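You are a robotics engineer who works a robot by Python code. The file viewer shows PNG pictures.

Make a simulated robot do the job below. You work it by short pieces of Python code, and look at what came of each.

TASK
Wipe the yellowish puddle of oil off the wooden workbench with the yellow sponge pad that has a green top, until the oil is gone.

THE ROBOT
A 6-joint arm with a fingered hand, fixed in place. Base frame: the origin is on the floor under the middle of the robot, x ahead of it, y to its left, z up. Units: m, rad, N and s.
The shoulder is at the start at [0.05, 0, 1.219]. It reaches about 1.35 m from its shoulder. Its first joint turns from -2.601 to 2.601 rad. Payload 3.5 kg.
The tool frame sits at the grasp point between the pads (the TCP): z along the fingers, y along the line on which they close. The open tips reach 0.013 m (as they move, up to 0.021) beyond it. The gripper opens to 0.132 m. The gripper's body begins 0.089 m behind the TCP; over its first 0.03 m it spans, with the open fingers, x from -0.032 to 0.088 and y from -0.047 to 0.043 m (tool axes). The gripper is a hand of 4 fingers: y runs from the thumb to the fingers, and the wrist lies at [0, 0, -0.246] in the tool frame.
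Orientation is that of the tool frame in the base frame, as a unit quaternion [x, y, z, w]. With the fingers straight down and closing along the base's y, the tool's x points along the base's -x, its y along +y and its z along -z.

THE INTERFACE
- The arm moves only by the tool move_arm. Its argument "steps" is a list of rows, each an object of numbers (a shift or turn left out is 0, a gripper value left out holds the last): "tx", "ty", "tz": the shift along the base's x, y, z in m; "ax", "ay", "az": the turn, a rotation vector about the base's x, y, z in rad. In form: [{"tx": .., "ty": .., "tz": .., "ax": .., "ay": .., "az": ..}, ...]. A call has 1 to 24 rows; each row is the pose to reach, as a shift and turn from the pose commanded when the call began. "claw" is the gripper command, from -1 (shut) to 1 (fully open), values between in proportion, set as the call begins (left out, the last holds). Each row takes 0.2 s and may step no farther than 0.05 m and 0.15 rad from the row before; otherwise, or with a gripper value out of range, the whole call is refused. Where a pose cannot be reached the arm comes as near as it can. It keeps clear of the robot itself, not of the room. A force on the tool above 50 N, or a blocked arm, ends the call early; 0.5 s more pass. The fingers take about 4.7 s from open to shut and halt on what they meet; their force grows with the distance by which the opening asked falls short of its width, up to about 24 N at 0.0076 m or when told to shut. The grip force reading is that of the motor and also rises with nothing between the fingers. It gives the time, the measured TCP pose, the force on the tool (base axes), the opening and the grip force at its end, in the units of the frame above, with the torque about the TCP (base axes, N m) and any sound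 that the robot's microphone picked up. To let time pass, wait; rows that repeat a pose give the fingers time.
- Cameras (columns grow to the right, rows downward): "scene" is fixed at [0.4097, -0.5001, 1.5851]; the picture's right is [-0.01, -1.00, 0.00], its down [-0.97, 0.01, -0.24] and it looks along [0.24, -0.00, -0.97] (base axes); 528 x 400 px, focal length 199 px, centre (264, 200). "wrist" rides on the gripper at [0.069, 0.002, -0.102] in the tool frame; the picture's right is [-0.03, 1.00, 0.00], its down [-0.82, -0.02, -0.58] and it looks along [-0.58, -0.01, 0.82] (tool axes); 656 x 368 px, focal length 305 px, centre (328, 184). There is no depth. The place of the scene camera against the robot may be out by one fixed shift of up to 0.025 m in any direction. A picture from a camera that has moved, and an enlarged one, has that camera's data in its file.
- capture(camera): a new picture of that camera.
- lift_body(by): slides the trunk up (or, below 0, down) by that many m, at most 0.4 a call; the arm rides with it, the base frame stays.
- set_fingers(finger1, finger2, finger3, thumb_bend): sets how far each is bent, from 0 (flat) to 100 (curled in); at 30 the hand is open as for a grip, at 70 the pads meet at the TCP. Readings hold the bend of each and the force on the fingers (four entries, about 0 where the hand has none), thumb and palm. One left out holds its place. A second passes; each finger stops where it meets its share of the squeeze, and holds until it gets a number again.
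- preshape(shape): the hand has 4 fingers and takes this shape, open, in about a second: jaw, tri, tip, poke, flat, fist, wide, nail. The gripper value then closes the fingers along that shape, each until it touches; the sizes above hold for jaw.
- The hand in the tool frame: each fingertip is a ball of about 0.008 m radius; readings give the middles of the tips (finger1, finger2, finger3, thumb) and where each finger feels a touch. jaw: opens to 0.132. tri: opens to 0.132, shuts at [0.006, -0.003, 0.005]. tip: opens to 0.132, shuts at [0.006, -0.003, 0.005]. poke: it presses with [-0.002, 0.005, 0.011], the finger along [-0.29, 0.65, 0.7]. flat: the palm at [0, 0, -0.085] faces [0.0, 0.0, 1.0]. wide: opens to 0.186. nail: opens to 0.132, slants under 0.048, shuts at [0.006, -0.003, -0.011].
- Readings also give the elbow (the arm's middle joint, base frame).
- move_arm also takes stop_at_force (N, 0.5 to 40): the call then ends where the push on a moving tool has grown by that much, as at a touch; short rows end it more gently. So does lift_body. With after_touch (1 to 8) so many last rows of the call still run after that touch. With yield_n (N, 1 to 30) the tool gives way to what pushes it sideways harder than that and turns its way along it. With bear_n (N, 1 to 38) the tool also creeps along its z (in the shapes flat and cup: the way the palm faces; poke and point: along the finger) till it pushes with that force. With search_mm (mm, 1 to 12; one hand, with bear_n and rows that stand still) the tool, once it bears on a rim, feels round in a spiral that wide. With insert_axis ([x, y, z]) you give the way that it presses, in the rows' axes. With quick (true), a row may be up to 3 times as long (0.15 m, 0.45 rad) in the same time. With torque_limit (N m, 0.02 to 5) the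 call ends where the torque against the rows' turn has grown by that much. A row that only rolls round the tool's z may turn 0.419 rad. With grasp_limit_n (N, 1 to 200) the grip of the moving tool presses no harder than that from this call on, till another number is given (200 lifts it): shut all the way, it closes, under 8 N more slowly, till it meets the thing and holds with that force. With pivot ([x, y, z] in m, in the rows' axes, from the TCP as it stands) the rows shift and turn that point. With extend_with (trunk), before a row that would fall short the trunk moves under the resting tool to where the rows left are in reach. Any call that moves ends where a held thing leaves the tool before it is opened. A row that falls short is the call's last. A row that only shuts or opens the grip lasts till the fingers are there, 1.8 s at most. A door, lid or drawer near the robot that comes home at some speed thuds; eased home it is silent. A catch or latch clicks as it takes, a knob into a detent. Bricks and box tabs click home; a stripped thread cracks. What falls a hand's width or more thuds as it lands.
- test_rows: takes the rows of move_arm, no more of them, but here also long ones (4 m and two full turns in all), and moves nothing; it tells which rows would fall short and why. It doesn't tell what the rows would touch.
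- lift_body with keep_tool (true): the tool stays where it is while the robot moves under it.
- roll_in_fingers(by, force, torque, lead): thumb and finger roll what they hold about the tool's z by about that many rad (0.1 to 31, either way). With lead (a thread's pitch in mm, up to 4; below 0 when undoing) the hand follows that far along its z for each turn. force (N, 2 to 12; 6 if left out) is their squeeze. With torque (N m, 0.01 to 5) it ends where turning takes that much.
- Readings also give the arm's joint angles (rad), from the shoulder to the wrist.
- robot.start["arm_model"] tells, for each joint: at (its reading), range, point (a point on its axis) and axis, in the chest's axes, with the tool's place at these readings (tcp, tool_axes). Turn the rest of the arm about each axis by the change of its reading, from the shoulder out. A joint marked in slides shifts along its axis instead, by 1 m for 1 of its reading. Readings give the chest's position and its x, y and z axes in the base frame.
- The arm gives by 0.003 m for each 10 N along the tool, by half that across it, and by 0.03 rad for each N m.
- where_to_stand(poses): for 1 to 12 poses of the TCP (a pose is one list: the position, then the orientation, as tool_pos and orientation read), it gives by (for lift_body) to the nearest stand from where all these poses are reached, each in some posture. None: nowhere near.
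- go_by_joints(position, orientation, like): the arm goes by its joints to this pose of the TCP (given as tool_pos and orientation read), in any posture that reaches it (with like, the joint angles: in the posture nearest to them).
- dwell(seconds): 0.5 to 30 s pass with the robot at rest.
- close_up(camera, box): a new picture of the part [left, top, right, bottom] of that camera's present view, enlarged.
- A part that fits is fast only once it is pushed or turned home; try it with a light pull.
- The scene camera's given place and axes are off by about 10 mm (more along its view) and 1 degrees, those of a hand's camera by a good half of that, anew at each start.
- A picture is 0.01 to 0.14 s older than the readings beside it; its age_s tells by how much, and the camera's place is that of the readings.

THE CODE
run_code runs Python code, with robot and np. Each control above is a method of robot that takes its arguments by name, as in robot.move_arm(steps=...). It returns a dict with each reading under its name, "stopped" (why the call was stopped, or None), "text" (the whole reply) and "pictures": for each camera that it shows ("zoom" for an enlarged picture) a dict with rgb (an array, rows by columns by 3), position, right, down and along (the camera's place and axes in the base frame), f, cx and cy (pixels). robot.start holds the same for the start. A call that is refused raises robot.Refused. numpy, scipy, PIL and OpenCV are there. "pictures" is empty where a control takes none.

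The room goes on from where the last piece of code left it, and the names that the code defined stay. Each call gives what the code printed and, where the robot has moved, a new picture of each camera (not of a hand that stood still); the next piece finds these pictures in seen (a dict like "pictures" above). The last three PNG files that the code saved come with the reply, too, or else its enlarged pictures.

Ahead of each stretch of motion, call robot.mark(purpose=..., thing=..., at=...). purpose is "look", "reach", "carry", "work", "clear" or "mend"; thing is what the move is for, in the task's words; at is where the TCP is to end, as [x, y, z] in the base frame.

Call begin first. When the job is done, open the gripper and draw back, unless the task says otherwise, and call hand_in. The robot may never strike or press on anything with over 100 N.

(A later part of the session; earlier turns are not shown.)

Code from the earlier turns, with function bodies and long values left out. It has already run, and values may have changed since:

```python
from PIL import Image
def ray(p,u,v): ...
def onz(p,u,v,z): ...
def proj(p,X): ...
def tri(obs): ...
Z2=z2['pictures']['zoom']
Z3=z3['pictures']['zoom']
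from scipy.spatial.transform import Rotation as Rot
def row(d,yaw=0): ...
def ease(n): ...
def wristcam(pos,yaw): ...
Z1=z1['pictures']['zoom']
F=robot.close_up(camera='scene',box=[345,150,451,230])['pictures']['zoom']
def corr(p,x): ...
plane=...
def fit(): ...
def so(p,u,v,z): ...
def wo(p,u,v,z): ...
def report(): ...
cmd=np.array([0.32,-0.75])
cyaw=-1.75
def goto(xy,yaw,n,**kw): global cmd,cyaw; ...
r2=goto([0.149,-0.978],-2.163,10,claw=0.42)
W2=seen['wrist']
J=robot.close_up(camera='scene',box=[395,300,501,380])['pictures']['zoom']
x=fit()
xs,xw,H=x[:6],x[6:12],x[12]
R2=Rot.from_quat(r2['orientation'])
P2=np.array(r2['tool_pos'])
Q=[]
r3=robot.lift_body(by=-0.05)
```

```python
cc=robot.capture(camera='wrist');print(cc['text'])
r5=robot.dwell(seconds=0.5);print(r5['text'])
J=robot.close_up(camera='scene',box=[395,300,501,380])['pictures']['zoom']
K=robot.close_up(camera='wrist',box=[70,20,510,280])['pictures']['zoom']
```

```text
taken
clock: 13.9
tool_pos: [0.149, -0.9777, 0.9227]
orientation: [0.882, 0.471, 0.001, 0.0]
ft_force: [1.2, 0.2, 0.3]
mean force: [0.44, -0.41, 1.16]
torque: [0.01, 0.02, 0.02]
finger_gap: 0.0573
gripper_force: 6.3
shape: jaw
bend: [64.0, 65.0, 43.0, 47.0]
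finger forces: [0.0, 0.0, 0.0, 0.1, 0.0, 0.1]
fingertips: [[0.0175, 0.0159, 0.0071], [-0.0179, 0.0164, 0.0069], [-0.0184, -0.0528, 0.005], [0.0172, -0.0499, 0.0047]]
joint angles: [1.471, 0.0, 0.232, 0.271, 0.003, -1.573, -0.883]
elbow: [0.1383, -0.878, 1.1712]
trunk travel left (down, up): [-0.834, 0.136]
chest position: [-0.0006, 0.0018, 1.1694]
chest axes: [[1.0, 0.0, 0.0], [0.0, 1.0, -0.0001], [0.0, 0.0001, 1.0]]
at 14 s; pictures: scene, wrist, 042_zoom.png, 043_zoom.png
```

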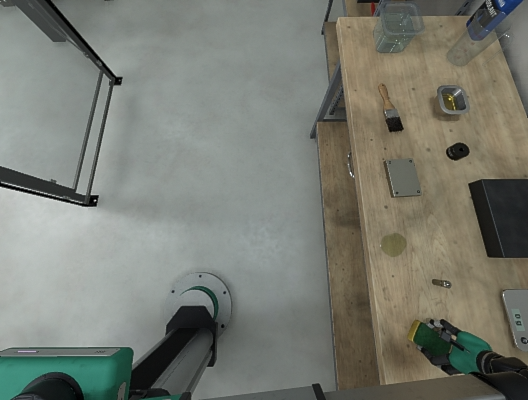

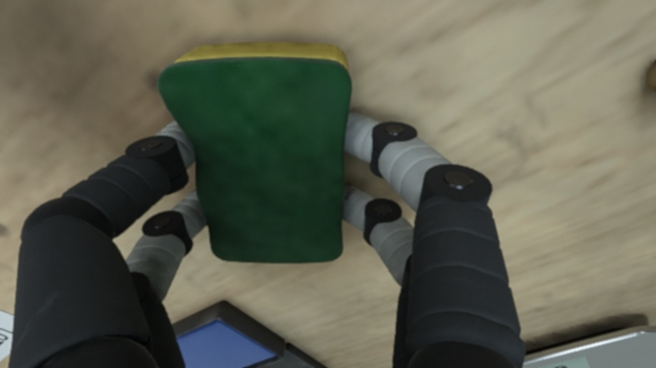

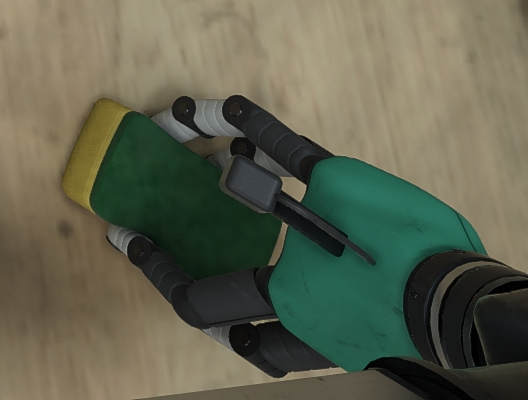

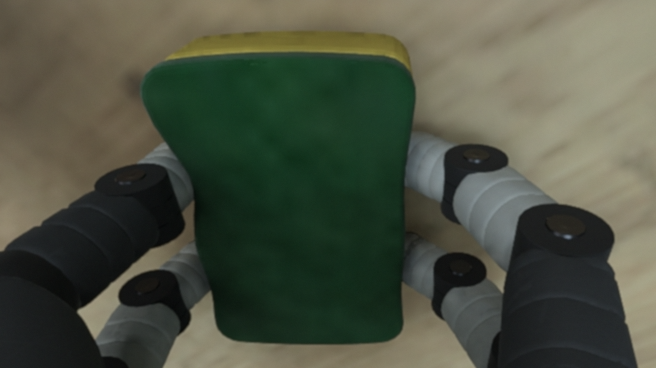

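```python
robot.mark(purpose='carry',thing='yellow sponge pad with green top',at=[0.149,-0.978,0.953])
r6=robot.lift_body(by=0.03);print(r6['text'])
J=robot.close_up(camera='scene',box=[395,300,501,380])['pictures']['zoom']
```

```text
clock: 14.9
tool_pos: [0.1491, -0.9767, 0.9528]
orientation: [0.882, 0.471, 0.001, 0.0]
ft_force: [0.7, -0.1, 0.0]
torque: [0.01, -0.01, 0.03]
finger_gap: 0.033
gripper_force: 16.6
shape: jaw
bend: [74.0, 74.0, 53.0, 53.0]
finger forces: [0.0, 0.0, 0.0, 0.1, 0.0, 0.1]
fingertips: [[0.018, 0.0002, 0.0034], [-0.0179, -0.0022, 0.003], [-0.0176, -0.0368, 0.005], [0.0177, -0.0345, 0.0051]]
joint angles: [1.471, 0.0, 0.232, 0.271, 0.003, -1.573, -0.883]
elbow: [0.1376, -0.8774, 1.1978]
trunk travel left (down, up): [-0.864, 0.106]
chest position: [0.0007, 0.0008, 1.1988]
chest axes: [[1.0, 0.0, 0.0], [0.0, 1.0, 0.0], [0.0, 0.0, 1.0]]
at 15 s; pictures: scene, wrist, 046_zoom.png
```

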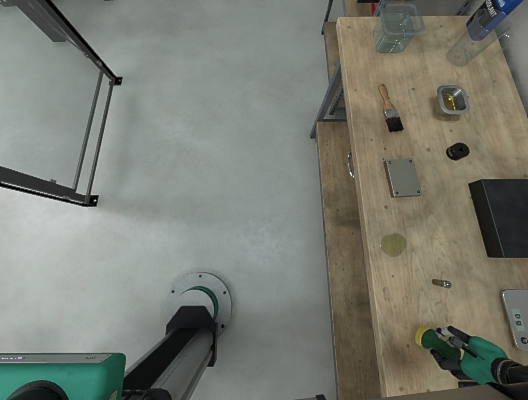

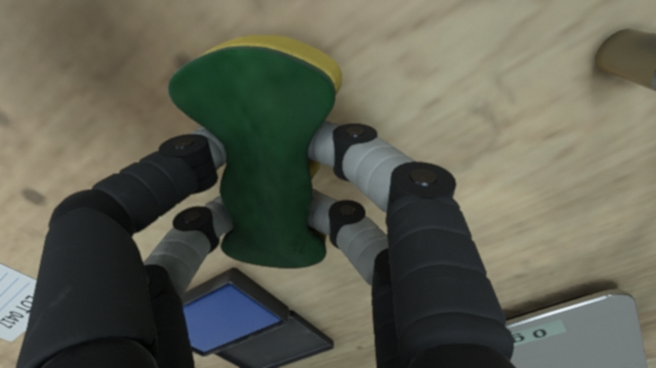

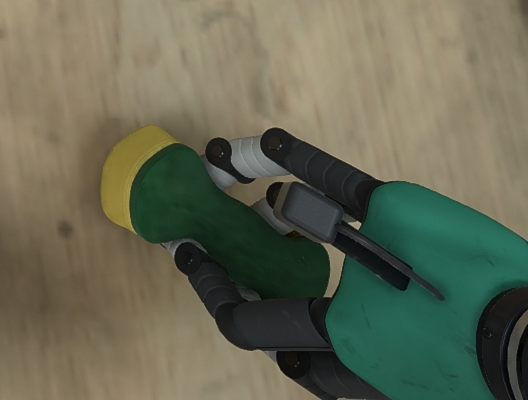

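```python
print('box',so(F,229,238,H),'batt',so(Z1,342,164,H))
robot.mark(purpose='carry',thing='yellow sponge pad with green top',at=[0.338,-0.920,0.921])
ss=ease(9);d=np.array([0.338,-0.920])-cmd;dy=-np.pi/2-cyaw
r7=robot.move_arm(steps=[row([d[0]*s,d[1]*(1-(1-s)**2),0],dy*s) for s in ss])
cmd=cmd+d;cyaw+=dy
print(r7['text'])
W3=robot.capture(camera='wrist')['pictures']['wrist'];Image.fromarray(W3['rgb']).save('w3.png')
if r7['stopped'] is None:
    r8=robot.lift_body(by=-0.032,stop_at_force=3);print(r8['text'])
```

```text
box [ 0.5767 -0.9334  0.9002] batt [ 0.2941 -1.0292  0.9002]
clock: 17.2
tool_pos: [0.3376, -0.9202, 0.9513]
orientation: [0.707, 0.707, -0.001, 0.002]
ft_force: [-0.4, 0.0, -1.3]
torque: [-0.03, -0.03, -0.03]
finger_gap: 0.0302
gripper_force: 16.4
shape: jaw
bend: [73.0, 74.0, 53.0, 54.0]
finger forces: [0.1, 0.0, 0.0, 0.1, 0.1, 0.0]
fingertips: [[0.0175, -0.0005, 0.0041], [-0.0176, -0.0034, 0.0041], [-0.0181, -0.0367, 0.0046], [0.0177, -0.0345, 0.0051]]
joint angles: [1.267, 0.0, 0.223, 0.26, 0.002, -1.567, -1.271]
elbow: [0.3107, -0.8228, 1.1986]
joints allow a turn about the tool's z of: [4.189, -1.745]
trunk travel left (down, up): [-0.864, 0.106]
chest position: [0.0008, 0.0008, 1.1988]
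chest axes: [[1.0, 0.0, 0.0], [0.0, 1.0, 0.0], [0.0, 0.0, 1.0]]
clock: 19.9
tool_pos: [0.3371, -0.9196, 0.9227]
orientation: [0.707, 0.707, -0.001, 0.002]
ft_force: [-0.5, 0.5, 2.1]
torque: [0.01, 0.0, 0.01]
finger_gap: 0.0302
gripper_force: 16.6
shape: jaw
bend: [74.0, 74.0, 53.0, 54.0]
finger forces: [0.0, 0.0, 0.0, 0.0, 0.1, 0.0]
fingertips: [[0.0175, -0.0005, 0.0041], [-0.0176, -0.0034, 0.0041], [-0.0181, -0.0367, 0.0046], [0.0177, -0.0345, 0.0051]]
joint angles: [1.267, 0.0, 0.223, 0.26, 0.0, -1.569, -1.269]
elbow: [0.3063, -0.8259, 1.168]
trunk travel left (down, up): [-0.834, 0.136]
chest position: [-0.0005, 0.0, 1.1688]
chest axes: [[1.0, 0.0, 0.0001], [0.0, 1.0, -0.0001], [-0.0001, 0.0001, 1.0]]
stopped: the force on the tool changed by as much as was asked; the commanded pose is now the measured one
at 20 s; pictures: scene, wrist, w3.png
```

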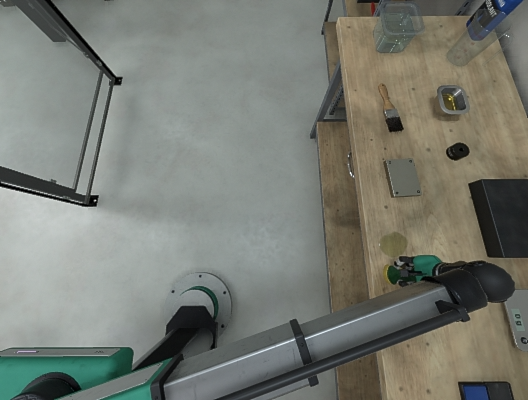

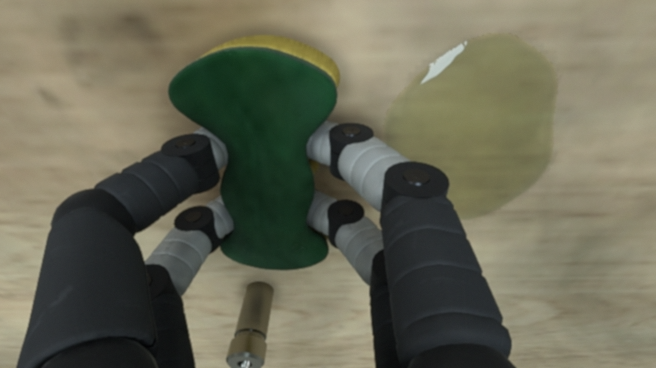

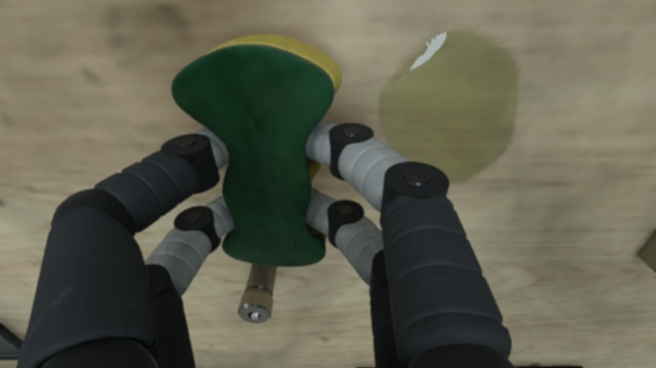

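```python
W4=seen['wrist'];print([wo(W4,u,v,H) for u,v in((500,33),(556,90),(470,218),(388,125))])
cmd=np.array(r8['tool_pos'][:2])
robot.mark(purpose='work',thing='puddle of oil',at=[0.495,-0.920,0.921])
r9=goto([0.495,-0.920],cyaw,16,bear_n=5,grasp_limit_n=11)
print(r9['text'])
B2=robot.close_up(camera='scene',box=[345,190,465,281])['pictures']['zoom']
```

```text
[array([ 0.4125, -0.8671,  0.9002]), array([ 0.4435, -0.8903,  0.9002]), array([ 0.4247, -0.9639,  0.9002]), array([ 0.3724, -0.905 ,  0.9002])]
clock: 20.7
tool_pos: [0.3441, -0.9185, 0.9237]
orientation: [0.707, 0.707, -0.001, 0.001]
ft_force: [0.3, 0.1, 2.0]
torque: [0.08, 0.08, -0.02]
finger_gap: 0.0313
gripper_force: 10.9
shape: jaw
bend: [73.0, 73.0, 53.0, 54.0]
finger forces: [0.0, 0.1, 0.0, 0.0, 0.1, 0.0]
fingertips: [[0.0185, 0.0001, 0.0054], [-0.0181, 0.0, 0.0049], [-0.0179, -0.0373, 0.0048], [0.0178, -0.0353, 0.0054]]
joint angles: [1.262, 0.0, 0.225, 0.26, 0.0, -1.569, -1.262]
elbow: [0.3153, -0.8247, 1.1701]
out of reach, approached as far as the arm can: row 2 (row 2: the arm can't take that pose from this posture; short by 0.003 m and 0.0 rad)
joints allow a turn about the tool's z of: [4.189, -1.745]
trunk travel left (down, up): [-0.834, 0.136]
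chest position: [-0.0005, 0.0, 1.1688]
chest axes: [[1.0, 0.0, 0.0001], [0.0, 1.0, -0.0001], [-0.0001, 0.0001, 1.0]]
at 21 s; pictures: scene, wrist, 053_zoom.png
```

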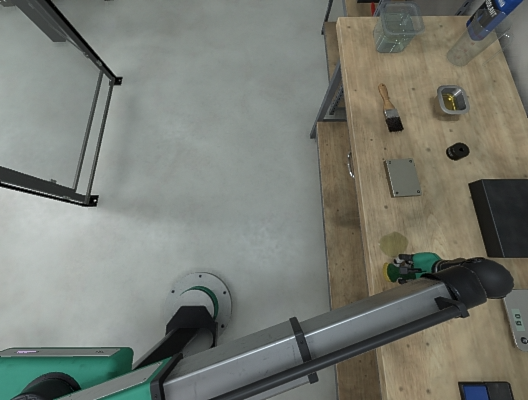

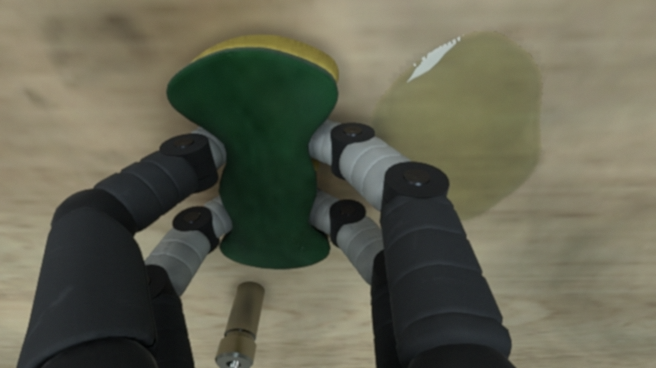

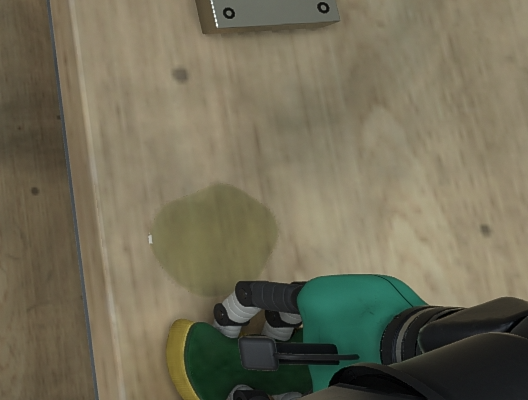

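```python
robot.mark(purpose='work',thing='puddle of oil',at=[0.344,-0.919,0.920])
r10=robot.lift_body(by=-0.004,stop_at_force=5);print(r10['text'])
print(robot.test_rows(steps=[row([0,0,0])])['text'])
print(robot.test_rows(steps=[row([0.15*s,0,0]) for s in ease(16)])['text'])
```

```text
clock: 21.8
tool_pos: [0.343, -0.9187, 0.9199]
orientation: [0.707, 0.708, -0.001, 0.0]
ft_force: [-1.0, -1.1, 4.8]
torque: [0.04, 0.13, 0.0]
finger_gap: 0.0312
gripper_force: 10.8
shape: jaw
bend: [73.0, 73.0, 52.0, 54.0]
finger forces: [0.1, 0.0, 0.0, 0.0, 0.0, 0.0]
fingertips: [[0.0185, 0.0001, 0.0054], [-0.0181, 0.0, 0.0049], [-0.0179, -0.0373, 0.0048], [0.0178, -0.0353, 0.0054]]
joint angles: [1.262, 0.0, 0.225, 0.26, -0.002, -1.571, -1.264]
elbow: [0.3109, -0.822, 1.1668]
trunk travel left (down, up): [-0.831, 0.139]
chest position: [-0.0002, 0.0006, 1.1668]
chest axes: [[1.0, 0.0, 0.0002], [0.0, 1.0, -0.0003], [-0.0002, 0.0003, 1.0]]
stopped: the force on the tool changed by as much as was asked; the commanded pose is now the measured one
every row is in reach
fingertips at the last pose, as now bent (base frame): [[0.344, -0.902, 0.915], [0.343, -0.938, 0.915], [0.307, -0.938, 0.915], [0.309, -0.902, 0.915]]
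every row is in reach
fingertips at the last pose, as now bent (base frame): [[0.494, -0.902, 0.915], [0.493, -0.938, 0.915], [0.457, -0.938, 0.915], [0.459, -0.902, 0.915]]
at 22 s; pictures: scene, wrist
```

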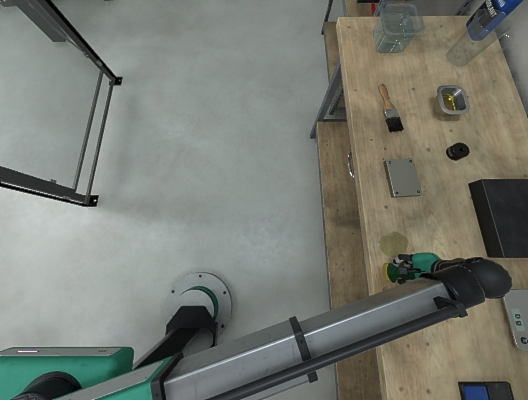

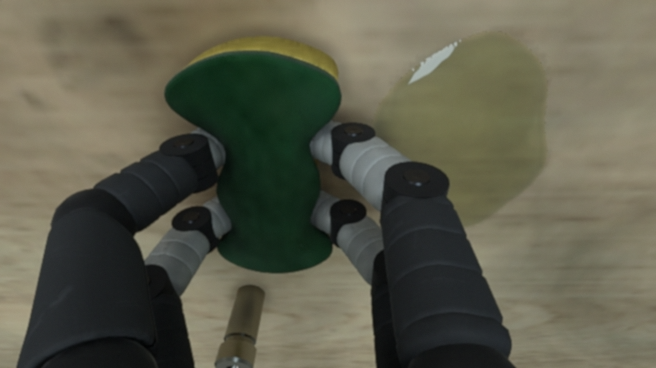

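```python
cmd=np.array(r10['tool_pos'][:2])
robot.mark(purpose='work',thing='puddle of oil',at=[0.495,-0.919,0.920])
r11=goto([0.495,-0.919],cyaw,16)
print(r11['text'])
B2=robot.close_up(camera='scene',box=[345,190,465,281])['pictures']['zoom']
```

```text
clock: 25.4
tool_pos: [0.4952, -0.9191, 0.9202]
orientation: [0.707, 0.708, -0.002, -0.001]
ft_force: [-2.2, 0.0, 4.4]
torque: [0.03, 0.13, 0.06]
finger_gap: 0.0313
gripper_force: 11.3
shape: jaw
bend: [73.0, 73.0, 52.0, 54.0]
finger forces: [0.0, 0.1, 0.0, 0.0, 0.1, 0.0]
fingertips: [[0.0185, 0.0001, 0.0054], [-0.0181, 0.0, 0.0049], [-0.0179, -0.0373, 0.0048], [0.0178, -0.0353, 0.0054]]
joint angles: [1.119, 0.0, 0.253, 0.288, -0.003, -1.571, -1.121]
elbow: [0.4529, -0.8337, 1.1682]
joints allow a turn about the tool's z of: [4.014, -1.745]
trunk travel left (down, up): [-0.831, 0.139]
chest position: [-0.0004, 0.0007, 1.1667]
chest axes: [[1.0, 0.0, 0.0004], [0.0, 1.0, -0.0004], [-0.0004, 0.0004, 1.0]]
at 25 s; pictures: scene, wrist, 060_zoom.png
```

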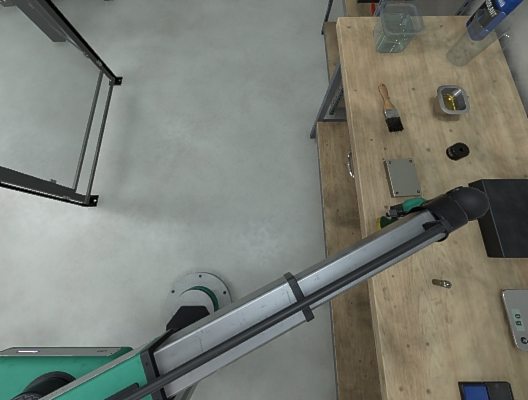

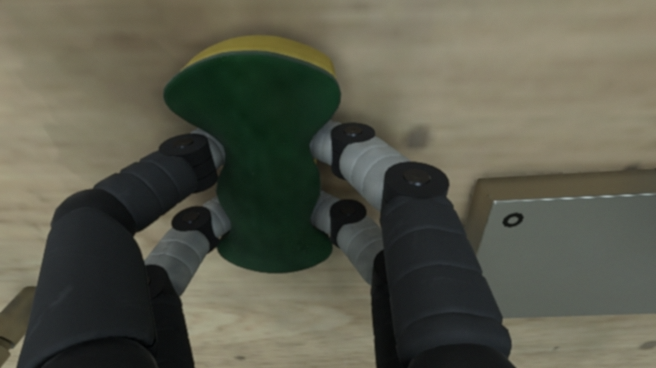

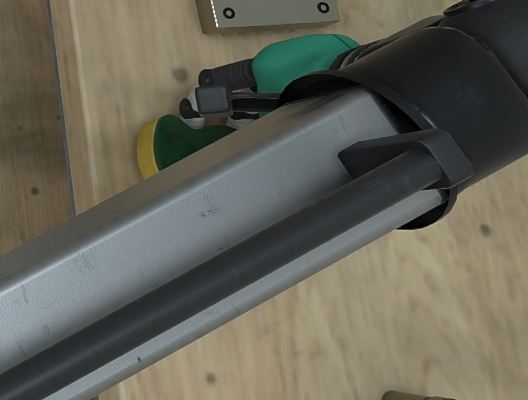

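```python
W5=seen['wrist']
K=robot.close_up(camera='wrist',box=[0,0,400,225])['pictures']['zoom']
import cv2
def top(p,xc,x0=.27,x1=.57,y0=-1.03,y1=-.81,res=.0004):
    q=corr(p,xc)
    X,Y=np.meshgrid(np.arange(x0,x1,res),np.arange(y1,y0,-res))
    rr=np.stack([X,Y,np.full_like(X,H)],-1)-q['position'];a=rr@q['along']
    u=q['cx']+q['f']*(rr@q['right'])/a-.5;v=q['cy']+q['f']*(rr@q['down'])/a-.5
    return cv2.remap(p['rgb'],u.astype('f4'),v.astype('f4'),cv2.INTER_LINEAR)
def yel(im):
    f=cv2.GaussianBlur(im.astype('f4')+1,(0,0),2);y=np.log(f[...,1]/f[...,2])-1.5*np.log(f[...,0]/f[...,1])
    y=y-np.median(y[(f[...,0]>90)&(f[...,0]>f[...,2]*1.1)])
    return np.repeat(np.clip(110+y*700,0,255).astype('u1')[...,None],3,2)
t4,t5=top(W4,xw),top(W5,xw)
Image.fromarray(np.vstack([np.hstack([t4,t5]),np.hstack([yel(t4),yel(t5)])])).save('cmp.png');Image.fromarray(K['rgb']).save('K.png')
```

```text
at 25 s; pictures: cmp.png, K.png
```

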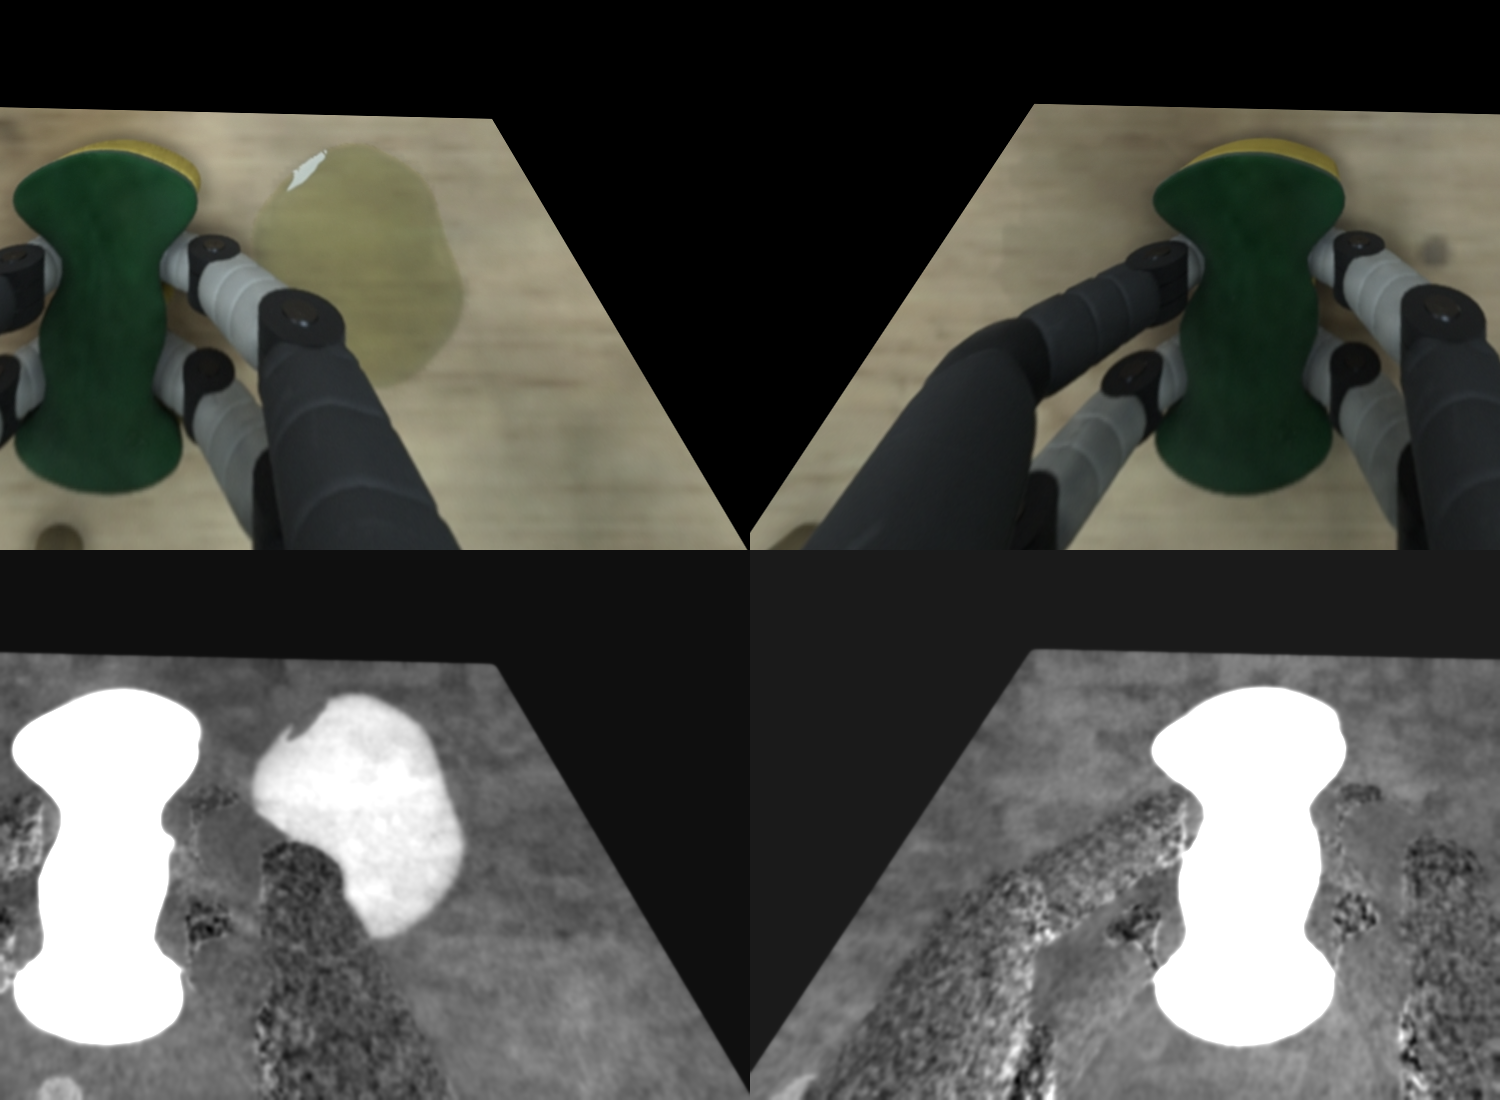

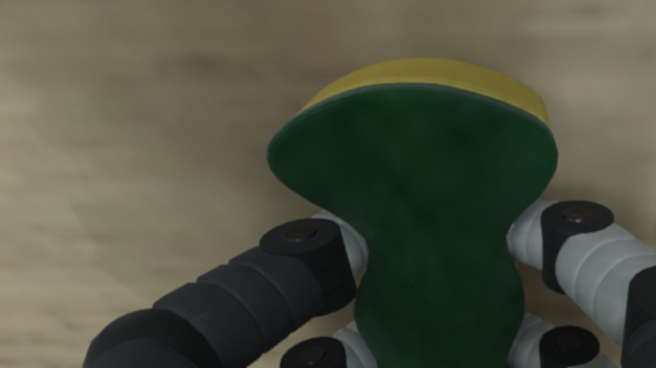

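```python
robot.mark(purpose='work',thing='puddle of oil',at=[0.335,-0.911,0.920])
ss=ease(16);d=np.array([0.335,-0.911])-cmd
r12=robot.move_arm(steps=[row([d[0]*s,d[1]*(1-(1-s)**5),0]) for s in ss]);cmd=cmd+d
print(r12['text'])
B3=robot.close_up(camera='scene',box=[355,210,443,286])['pictures']['zoom']
K=robot.close_up(camera='wrist',box=[300,0,656,240])['pictures']['zoom']
ta,tb,tc=top(Z3,xs,res=.0006),top(B3,xs,res=.0006),top(K,xw,res=.0006)
Image.fromarray(np.vstack([np.hstack([ta,tb,tc]),np.hstack([yel(ta),yel(tb),yel(tc)])])).save('cmp.png');Image.fromarray(K['rgb']).save('K.png');Image.fromarray(B3['rgb']).save('B3.png')
```

```text
clock: 28.9
tool_pos: [0.3382, -0.9122, 0.9212]
orientation: [0.707, 0.708, 0.0, 0.002]
ft_force: [1.0, -0.4, 3.1]
torque: [-0.03, 0.02, -0.05]
finger_gap: 0.0305
gripper_force: 10.7
shape: jaw
bend: [73.0, 73.0, 52.0, 54.0]
finger forces: [0.1, 0.0, 0.0, 0.1, 0.1, 0.0]
fingertips: [[0.0185, 0.0001, 0.0054], [-0.0181, 0.0, 0.0049], [-0.0179, -0.0373, 0.0048], [0.0182, -0.0334, 0.0055]]
joint angles: [1.265, 0.0, 0.222, 0.255, 0.003, -1.567, -1.267]
elbow: [0.3065, -0.8159, 1.1667]
joints allow a turn about the tool's z of: [4.189, -1.745]
trunk travel left (down, up): [-0.831, 0.139]
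chest position: [-0.0, 0.0006, 1.1669]
chest axes: [[1.0, 0.0, 0.0], [0.0, 1.0, -0.0003], [0.0, 0.0003, 1.0]]
at 29 s; pictures: scene, wrist, cmp.png, K.png, B3.png
```

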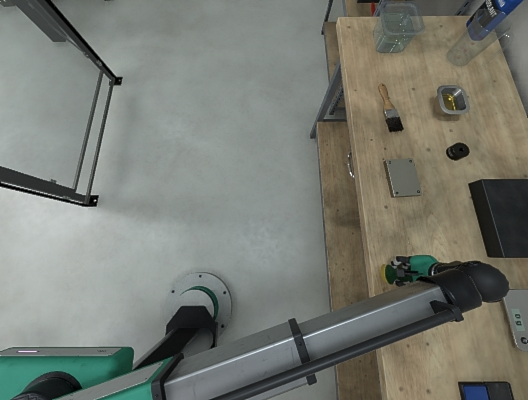

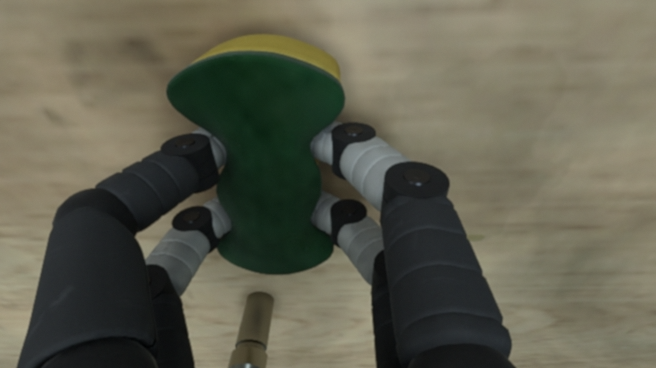

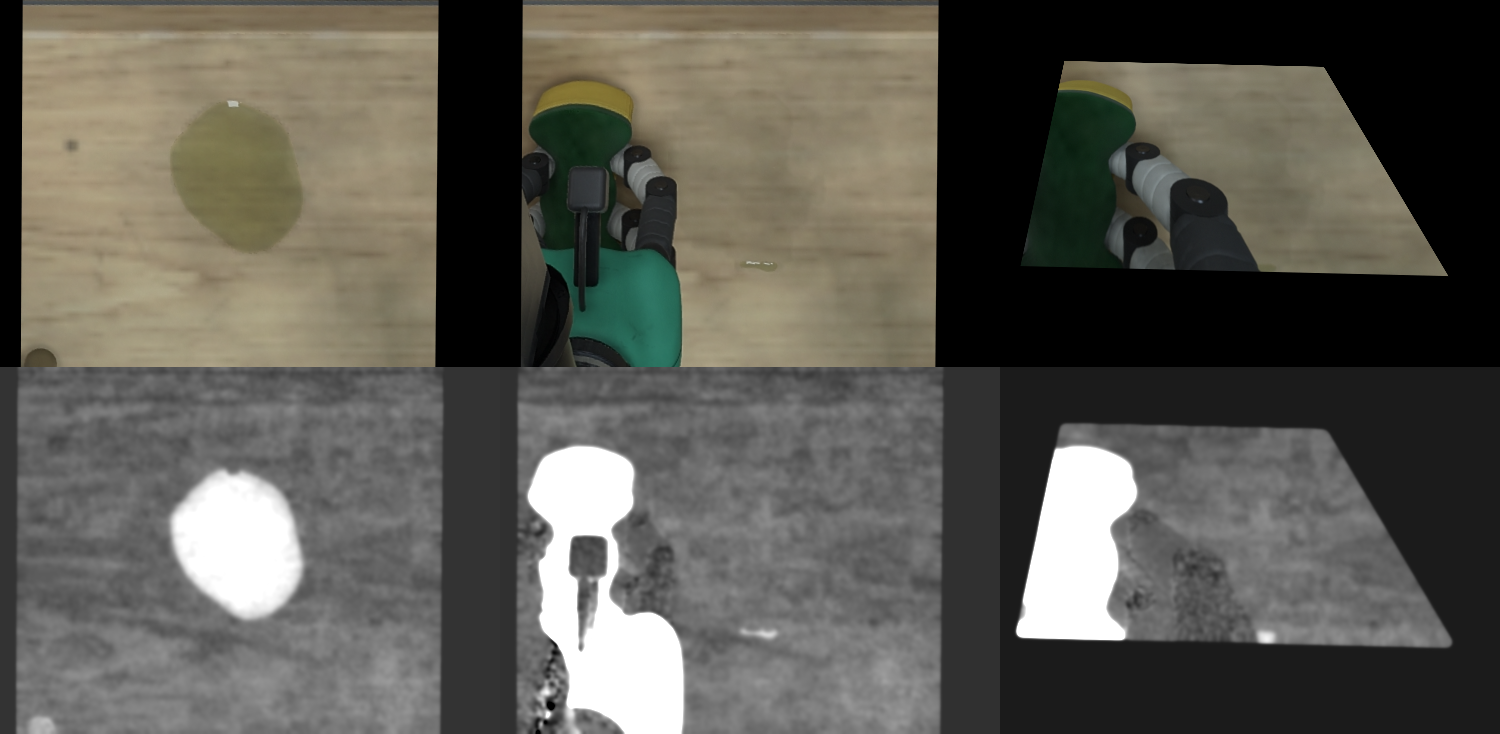

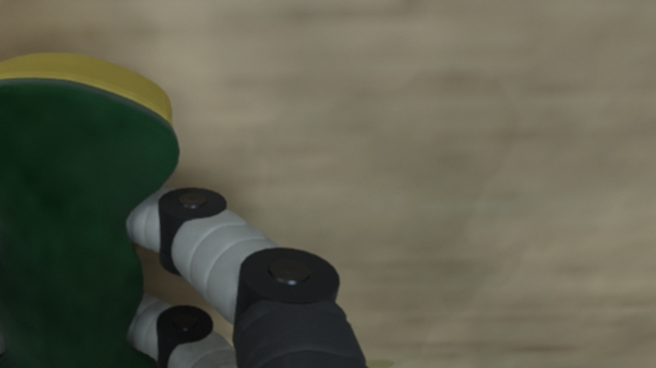

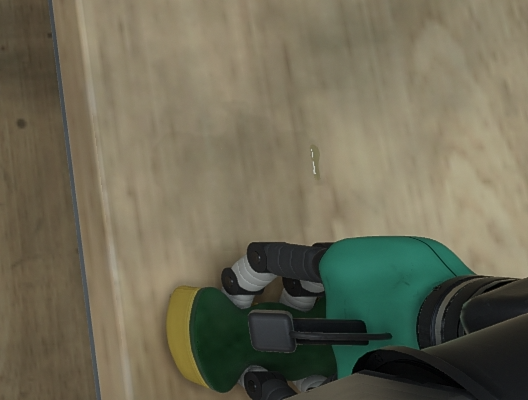

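```python
from scipy.interpolate import PchipInterpolator
def path(pts,n,**kw):
    global cmd
    P=np.vstack([cmd,pts]);L=np.r_[0,np.cumsum(np.linalg.norm(np.diff(P,axis=0),axis=1))]
    f=PchipInterpolator(L/L[-1],P)
    rr=robot.move_arm(steps=[row(np.r_[f(s)-cmd,0]) for s in ease(n)],**kw);cmd=P[-1].copy();return rr
robot.mark(purpose='work',thing='puddle of oil',at=[0.335,-0.912,0.918])
r13=robot.lift_body(by=-0.002);print(r13['tool_pos'],r13['ft_force'],r13['stopped'])
if r13['stopped'] is None and r13['ft_force'][2]<12:
    r14=path([[.36,-.938],[.395,-.948],[.475,-.948],[.497,-.928]],16);print(r14['tool_pos'],r14['ft_force'],r14['stopped'])
    if r14['stopped'] is None:
        r15=path([[.478,-.907],[.40,-.907],[.335,-.912]],16);print(r15['text'])
B4=robot.close_up(camera='scene',box=[355,210,443,286])['pictures']['zoom']
K=robot.close_up(camera='wrist',box=[300,0,656,280])['pictures']['zoom']
td,te=top(B4,xs,res=.0006),top(K,xw,res=.0006)
def rat(a,b):
    g=lambda i:cv2.GaussianBlur(i.astype('f4')+1,(0,0),1.2)
    y=np.log(g(a)/g(b));y-=np.median(y[50:350,330:420],axis=(0,1));return np.clip(128+y*700,0,255).astype('u1')
Image.fromarray(np.vstack([np.hstack([tb,td,te]),np.hstack([rat(tb,ta),rat(td,ta),rat(td,tb)])])).save('cmp.png');Image.fromarray(K['rgb']).save('K.png');Image.fromarray(B4['rgb']).save('B3.png')
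```

```text
[0.3379, -0.9116, 0.9188] [3.5, -0.8, 7.7] None
[0.497, -0.9301, 0.9187] [-4.0, -3.0, 7.1] None
clock: 36.8
tool_pos: [0.3371, -0.9132, 0.9185]
orientation: [0.706, 0.708, 0.001, 0.003]
ft_force: [3.1, 0.8, 5.1]
torque: [0.02, 0.02, -0.03]
finger_gap: 0.03
gripper_force: 10.9
shape: jaw
bend: [73.0, 73.0, 53.0, 54.0]
finger forces: [0.0, 0.1, 0.0, 0.1, 0.0, 0.0]
fingertips: [[0.0177, 0.0009, 0.0041], [-0.0181, 0.0, 0.0049], [-0.0179, -0.0373, 0.0048], [0.0179, -0.0349, 0.0056]]
joint angles: [1.265, 0.0, 0.223, 0.253, 0.003, -1.569, -1.267]
elbow: [0.3073, -0.8197, 1.1639]
joints allow a turn about the tool's z of: [4.189, -1.745]
trunk travel left (down, up): [-0.829, 0.141]
chest position: [0.001, 0.0, 1.1649]
chest axes: [[1.0, 0.0, -0.0001], [0.0, 1.0, -0.0005], [0.0001, 0.0005, 1.0]]
at 37 s; pictures: scene, wrist, cmp.png, K.png, B3.png
```

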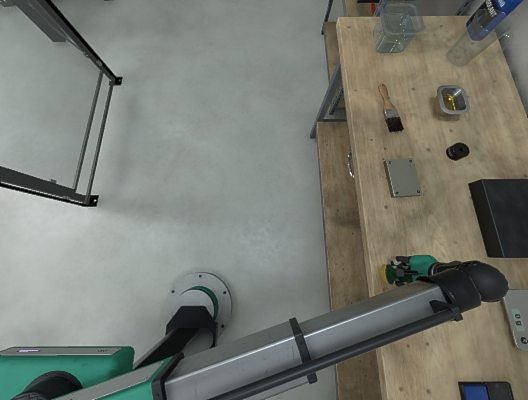

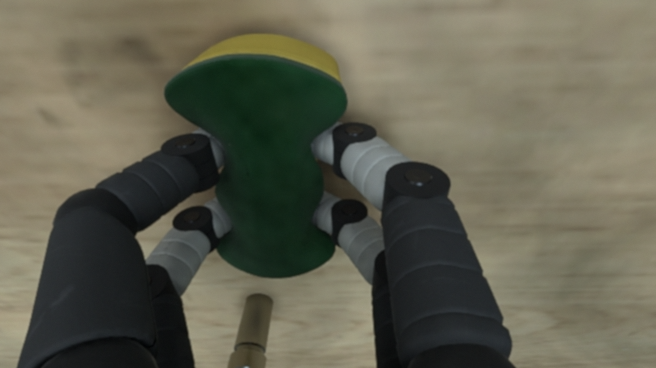

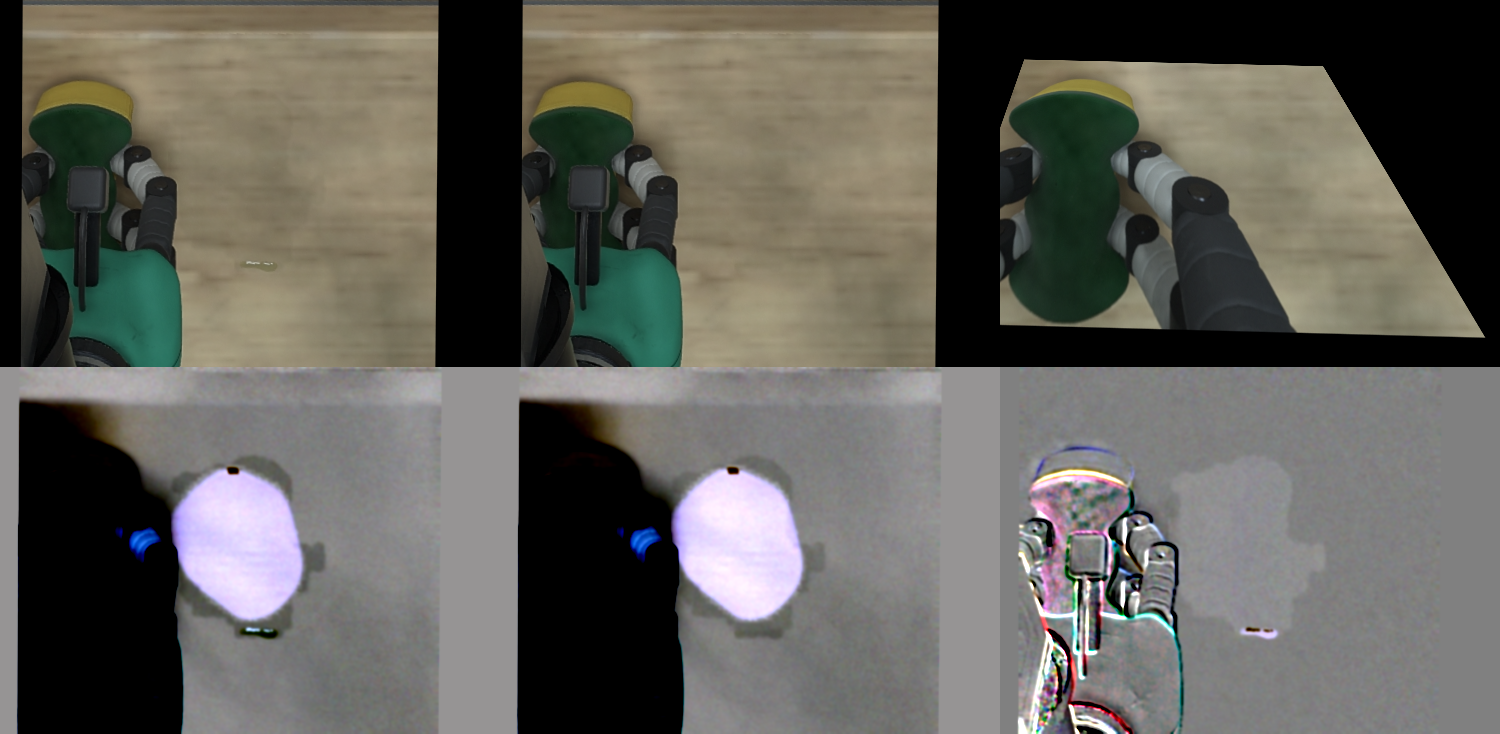

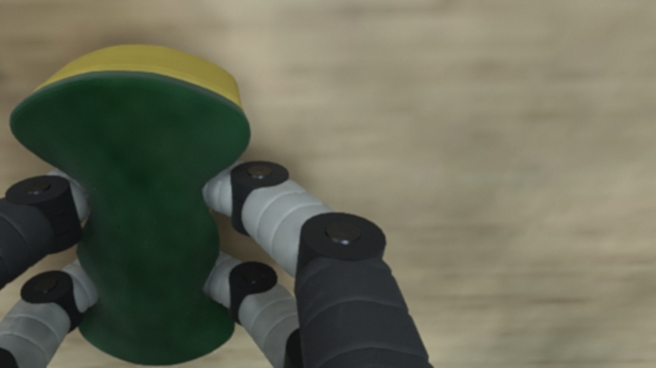

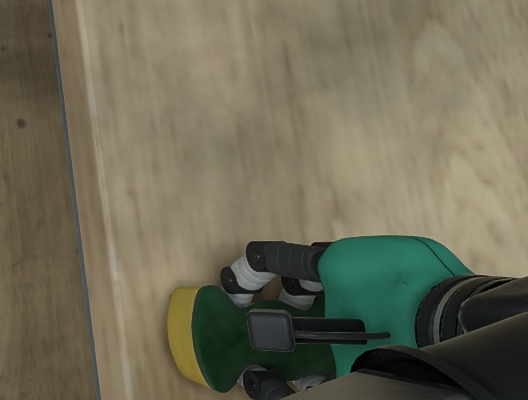

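```python
robot.mark(purpose='carry',thing='yellow sponge pad with green top',at=[0.161,-0.986,0.922])
r16=robot.lift_body(by=0.03);print(r16['tool_pos'],r16['ft_force'],r16['stopped'],r16['gripper_force'])
if r16['stopped'] is None:
    ss=ease(9);d=np.array([0.161,-0.986])-cmd;dy=-2.163-cyaw
    r17=robot.move_arm(steps=[row([d[0]*s,d[1]*s**2,0],dy*s) for s in ss]);cmd=cmd+d;cyaw+=dy
    print(r17['text'])
B5=robot.close_up(camera='scene',box=[355,210,443,286])['pictures']['zoom']
B6=robot.close_up(camera='scene',box=[350,200,528,400])['pictures']['zoom']
Image.fromarray(np.vstack([np.hstack([Z3['rgb'],B5['rgb'],rat(B5['rgb'],Z3['rgb'])]),np.hstack([Z1['rgb'],B6['rgb'],rat(B6['rgb'],Z1['rgb'])])])).save('cmp.png')
```

```text
[0.3361, -0.9135, 0.9484] [-0.4, -0.5, 0.0] None 11.0
clock: 39.9
tool_pos: [0.1603, -0.9882, 0.9472]
orientation: [0.881, 0.472, -0.001, -0.003]
ft_force: [-0.5, -0.5, -0.6]
torque: [-0.01, -0.01, -0.01]
finger_gap: 0.0304
gripper_force: 11.0
shape: jaw
bend: [73.0, 73.0, 52.0, 54.0]
finger forces: [0.0, 0.0, 0.0, 0.0, 0.0, 0.1]
fingertips: [[0.0177, 0.0009, 0.0041], [-0.0181, 0.0, 0.0049], [-0.0179, -0.0373, 0.0048], [0.0179, -0.0349, 0.0056]]
joint angles: [1.457, 0.0, 0.243, 0.271, -0.005, -1.574, -0.871]
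elbow: [0.1506, -0.8855, 1.1926]
joints allow a turn about the tool's z of: [3.84, -2.094]
trunk travel left (down, up): [-0.859, 0.111]
chest position: [0.001, 0.0004, 1.1937]
chest axes: [[1.0, 0.0, 0.0001], [0.0, 1.0, 0.0], [-0.0001, 0.0, 1.0]]
at 40 s; pictures: scene, wrist, cmp.png
```

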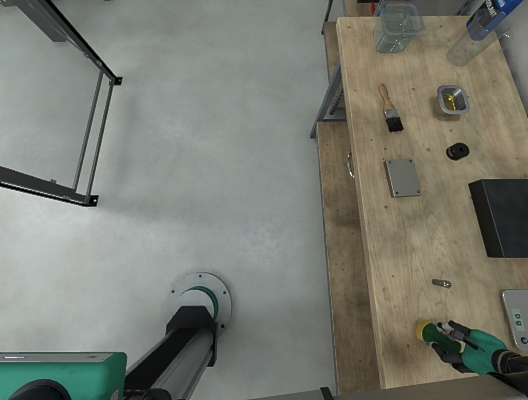

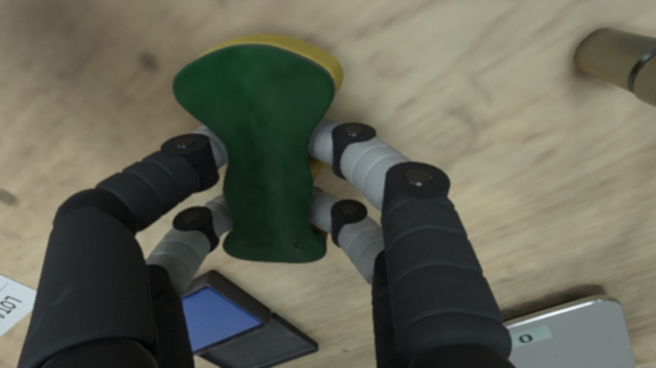

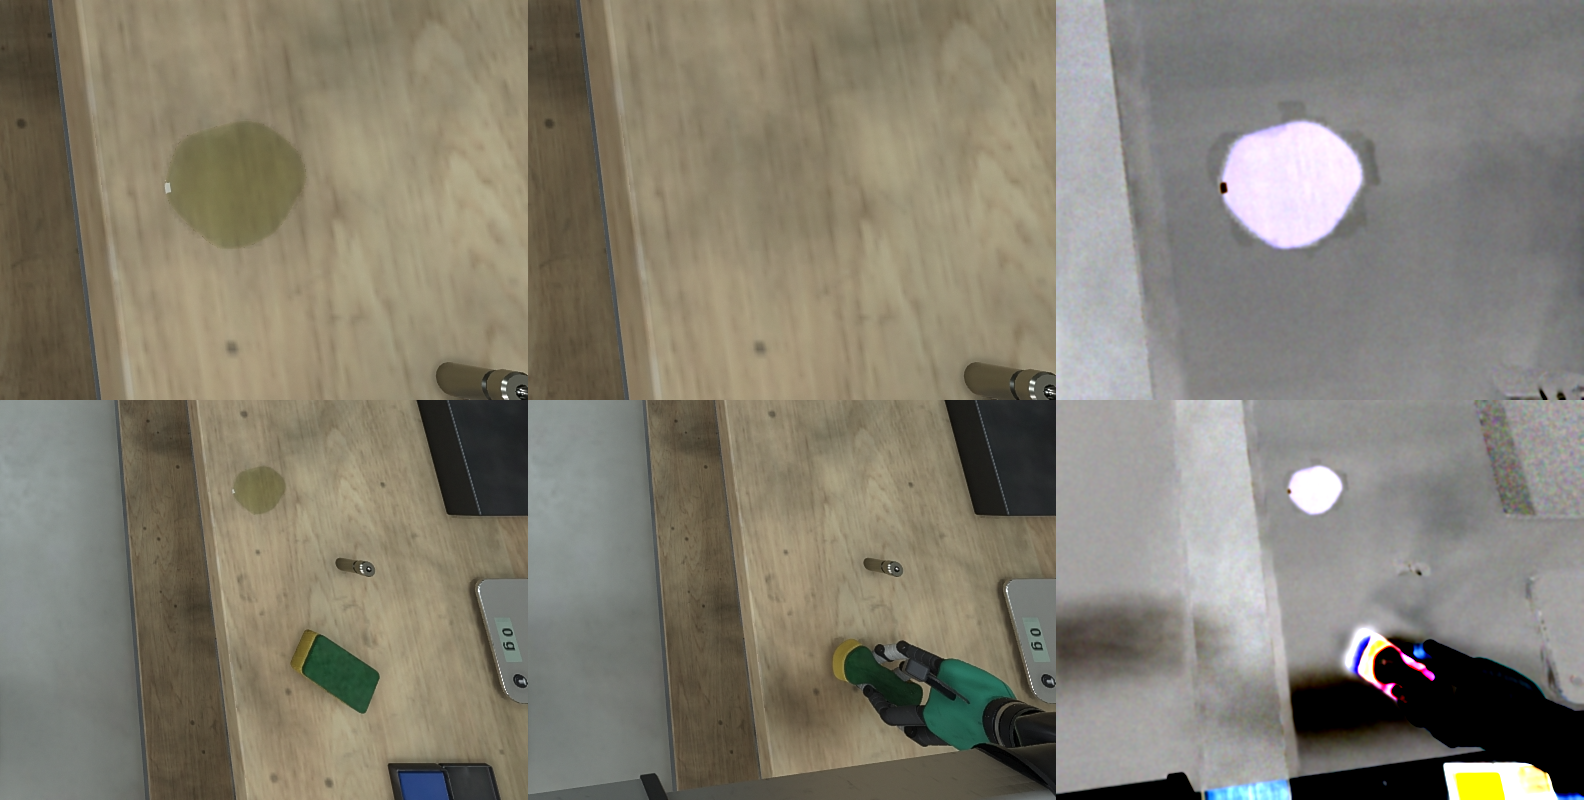

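```python
robot.mark(purpose='carry',thing='yellow sponge pad with green top',at=[0.161,-0.986,0.923])
r18=robot.lift_body(by=-0.025,stop_at_force=3);print(r18['tool_pos'],r18['ft_force'],r18['stopped'])
if r18['tool_pos'][2]<0.928:
    robot.mark(purpose='clear',thing='yellow sponge pad with green top',at=[0.161,-0.986,1.04])
    r19=robot.move_arm(steps=[row([0,0,0])],claw=1);print(r19['text'])
    ft=np.array(r19['fingertips'])
    if ft[2:,1].max()<-0.062 and ft[:2,1].min()>0.03:
        r20=robot.lift_body(by=0.12);print(r20['text'])
B7=robot.close_up(camera='scene',box=[350,200,528,400])['pictures']['zoom']
B8=robot.close_up(camera='scene',box=[345,190,465,281])['pictures']['zoom']
```

```text
[0.1607, -0.9879, 0.9233] [0.6, 0.4, 1.0] the force on the tool changed by as much as was asked; the commanded pose is now the measured one
clock: 43.5
tool_pos: [0.1608, -0.9882, 0.9232]
orientation: [0.881, 0.473, -0.001, -0.002]
ft_force: [0.3, 0.4, 0.8]
mean force: [0.14, 0.26, 0.75]
torque: [0.06, 0.04, 0.01]
finger_gap: 0.1312
gripper_force: 0.0
shape: jaw
bend: [29.0, 30.0, 30.0, 30.0]
finger forces: [0.0, 0.0, 0.0, 0.0, 0.1, 0.0]
fingertips: [[0.0175, 0.075, 0.0055], [-0.018, 0.0738, 0.0046], [-0.0179, -0.0737, 0.0051], [0.0181, -0.0738, 0.0048]]
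joint angles: [1.457, 0.0, 0.244, 0.271, -0.005, -1.573, -0.871]
elbow: [0.1521, -0.8892, 1.1682]
joints allow a turn about the tool's z of: [3.84, -2.094]
trunk travel left (down, up): [-0.835, 0.135]
chest position: [-0.0005, -0.0009, 1.1696]
chest axes: [[1.0, 0.0, 0.0], [0.0, 1.0, 0.0], [0.0, 0.0, 1.0]]
clock: 45.2
tool_pos: [0.1619, -0.9872, 1.0456]
orientation: [0.881, 0.473, -0.001, -0.002]
ft_force: [-0.4, -0.5, 0.3]
torque: [0.01, -0.01, 0.02]
finger_gap: 0.1311
gripper_force: 0.0
shape: jaw
bend: [29.0, 30.0, 30.0, 30.0]
finger forces: [0.0, 0.0, 0.1, 0.1, 0.0, 0.0]
fingertips: [[0.0175, 0.075, 0.0055], [-0.018, 0.0738, 0.0046], [-0.0179, -0.0737, 0.0051], [0.0181, -0.0738, 0.0048]]
joint angles: [1.457, 0.0, 0.244, 0.271, -0.005, -1.573, -0.871]
elbow: [0.1498, -0.8882, 1.2936]
trunk travel left (down, up): [-0.955, 0.015]
chest position: [-0.0008, -0.0003, 1.291]
chest axes: [[1.0, 0.0, 0.0], [0.0, 1.0, -0.0002], [0.0, 0.0002, 1.0]]
at 45 s; pictures: scene, wrist, 081_zoom.png, 082_zoom.png
```

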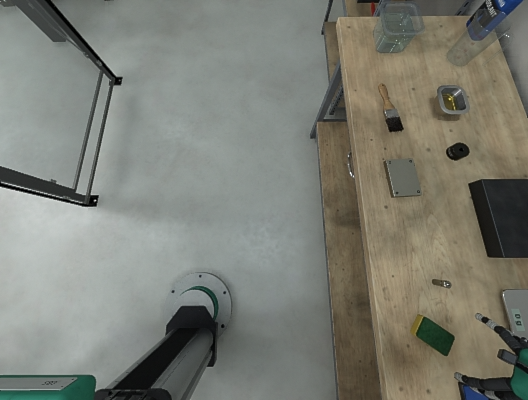

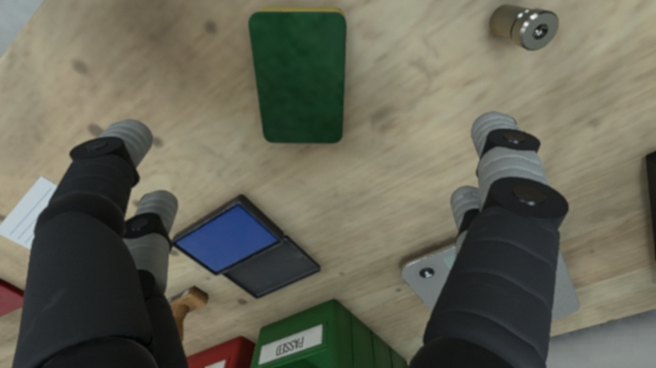

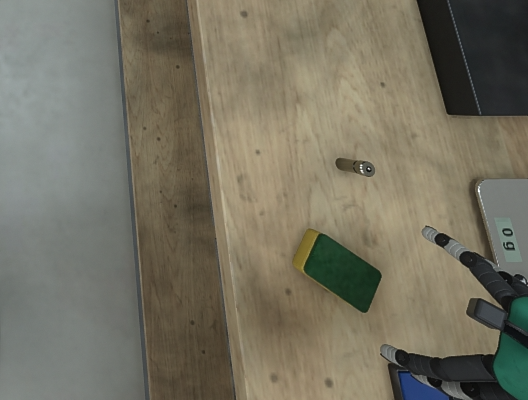

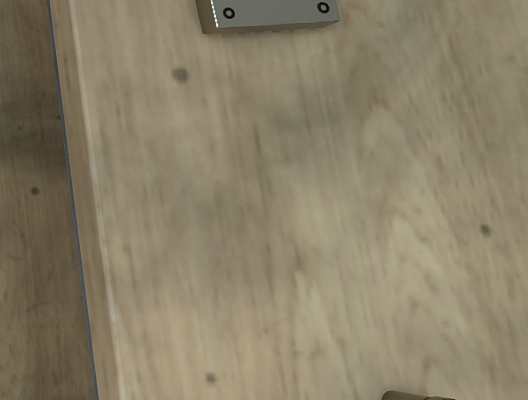

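Request:
hand_in()

```text
Handed in.
```

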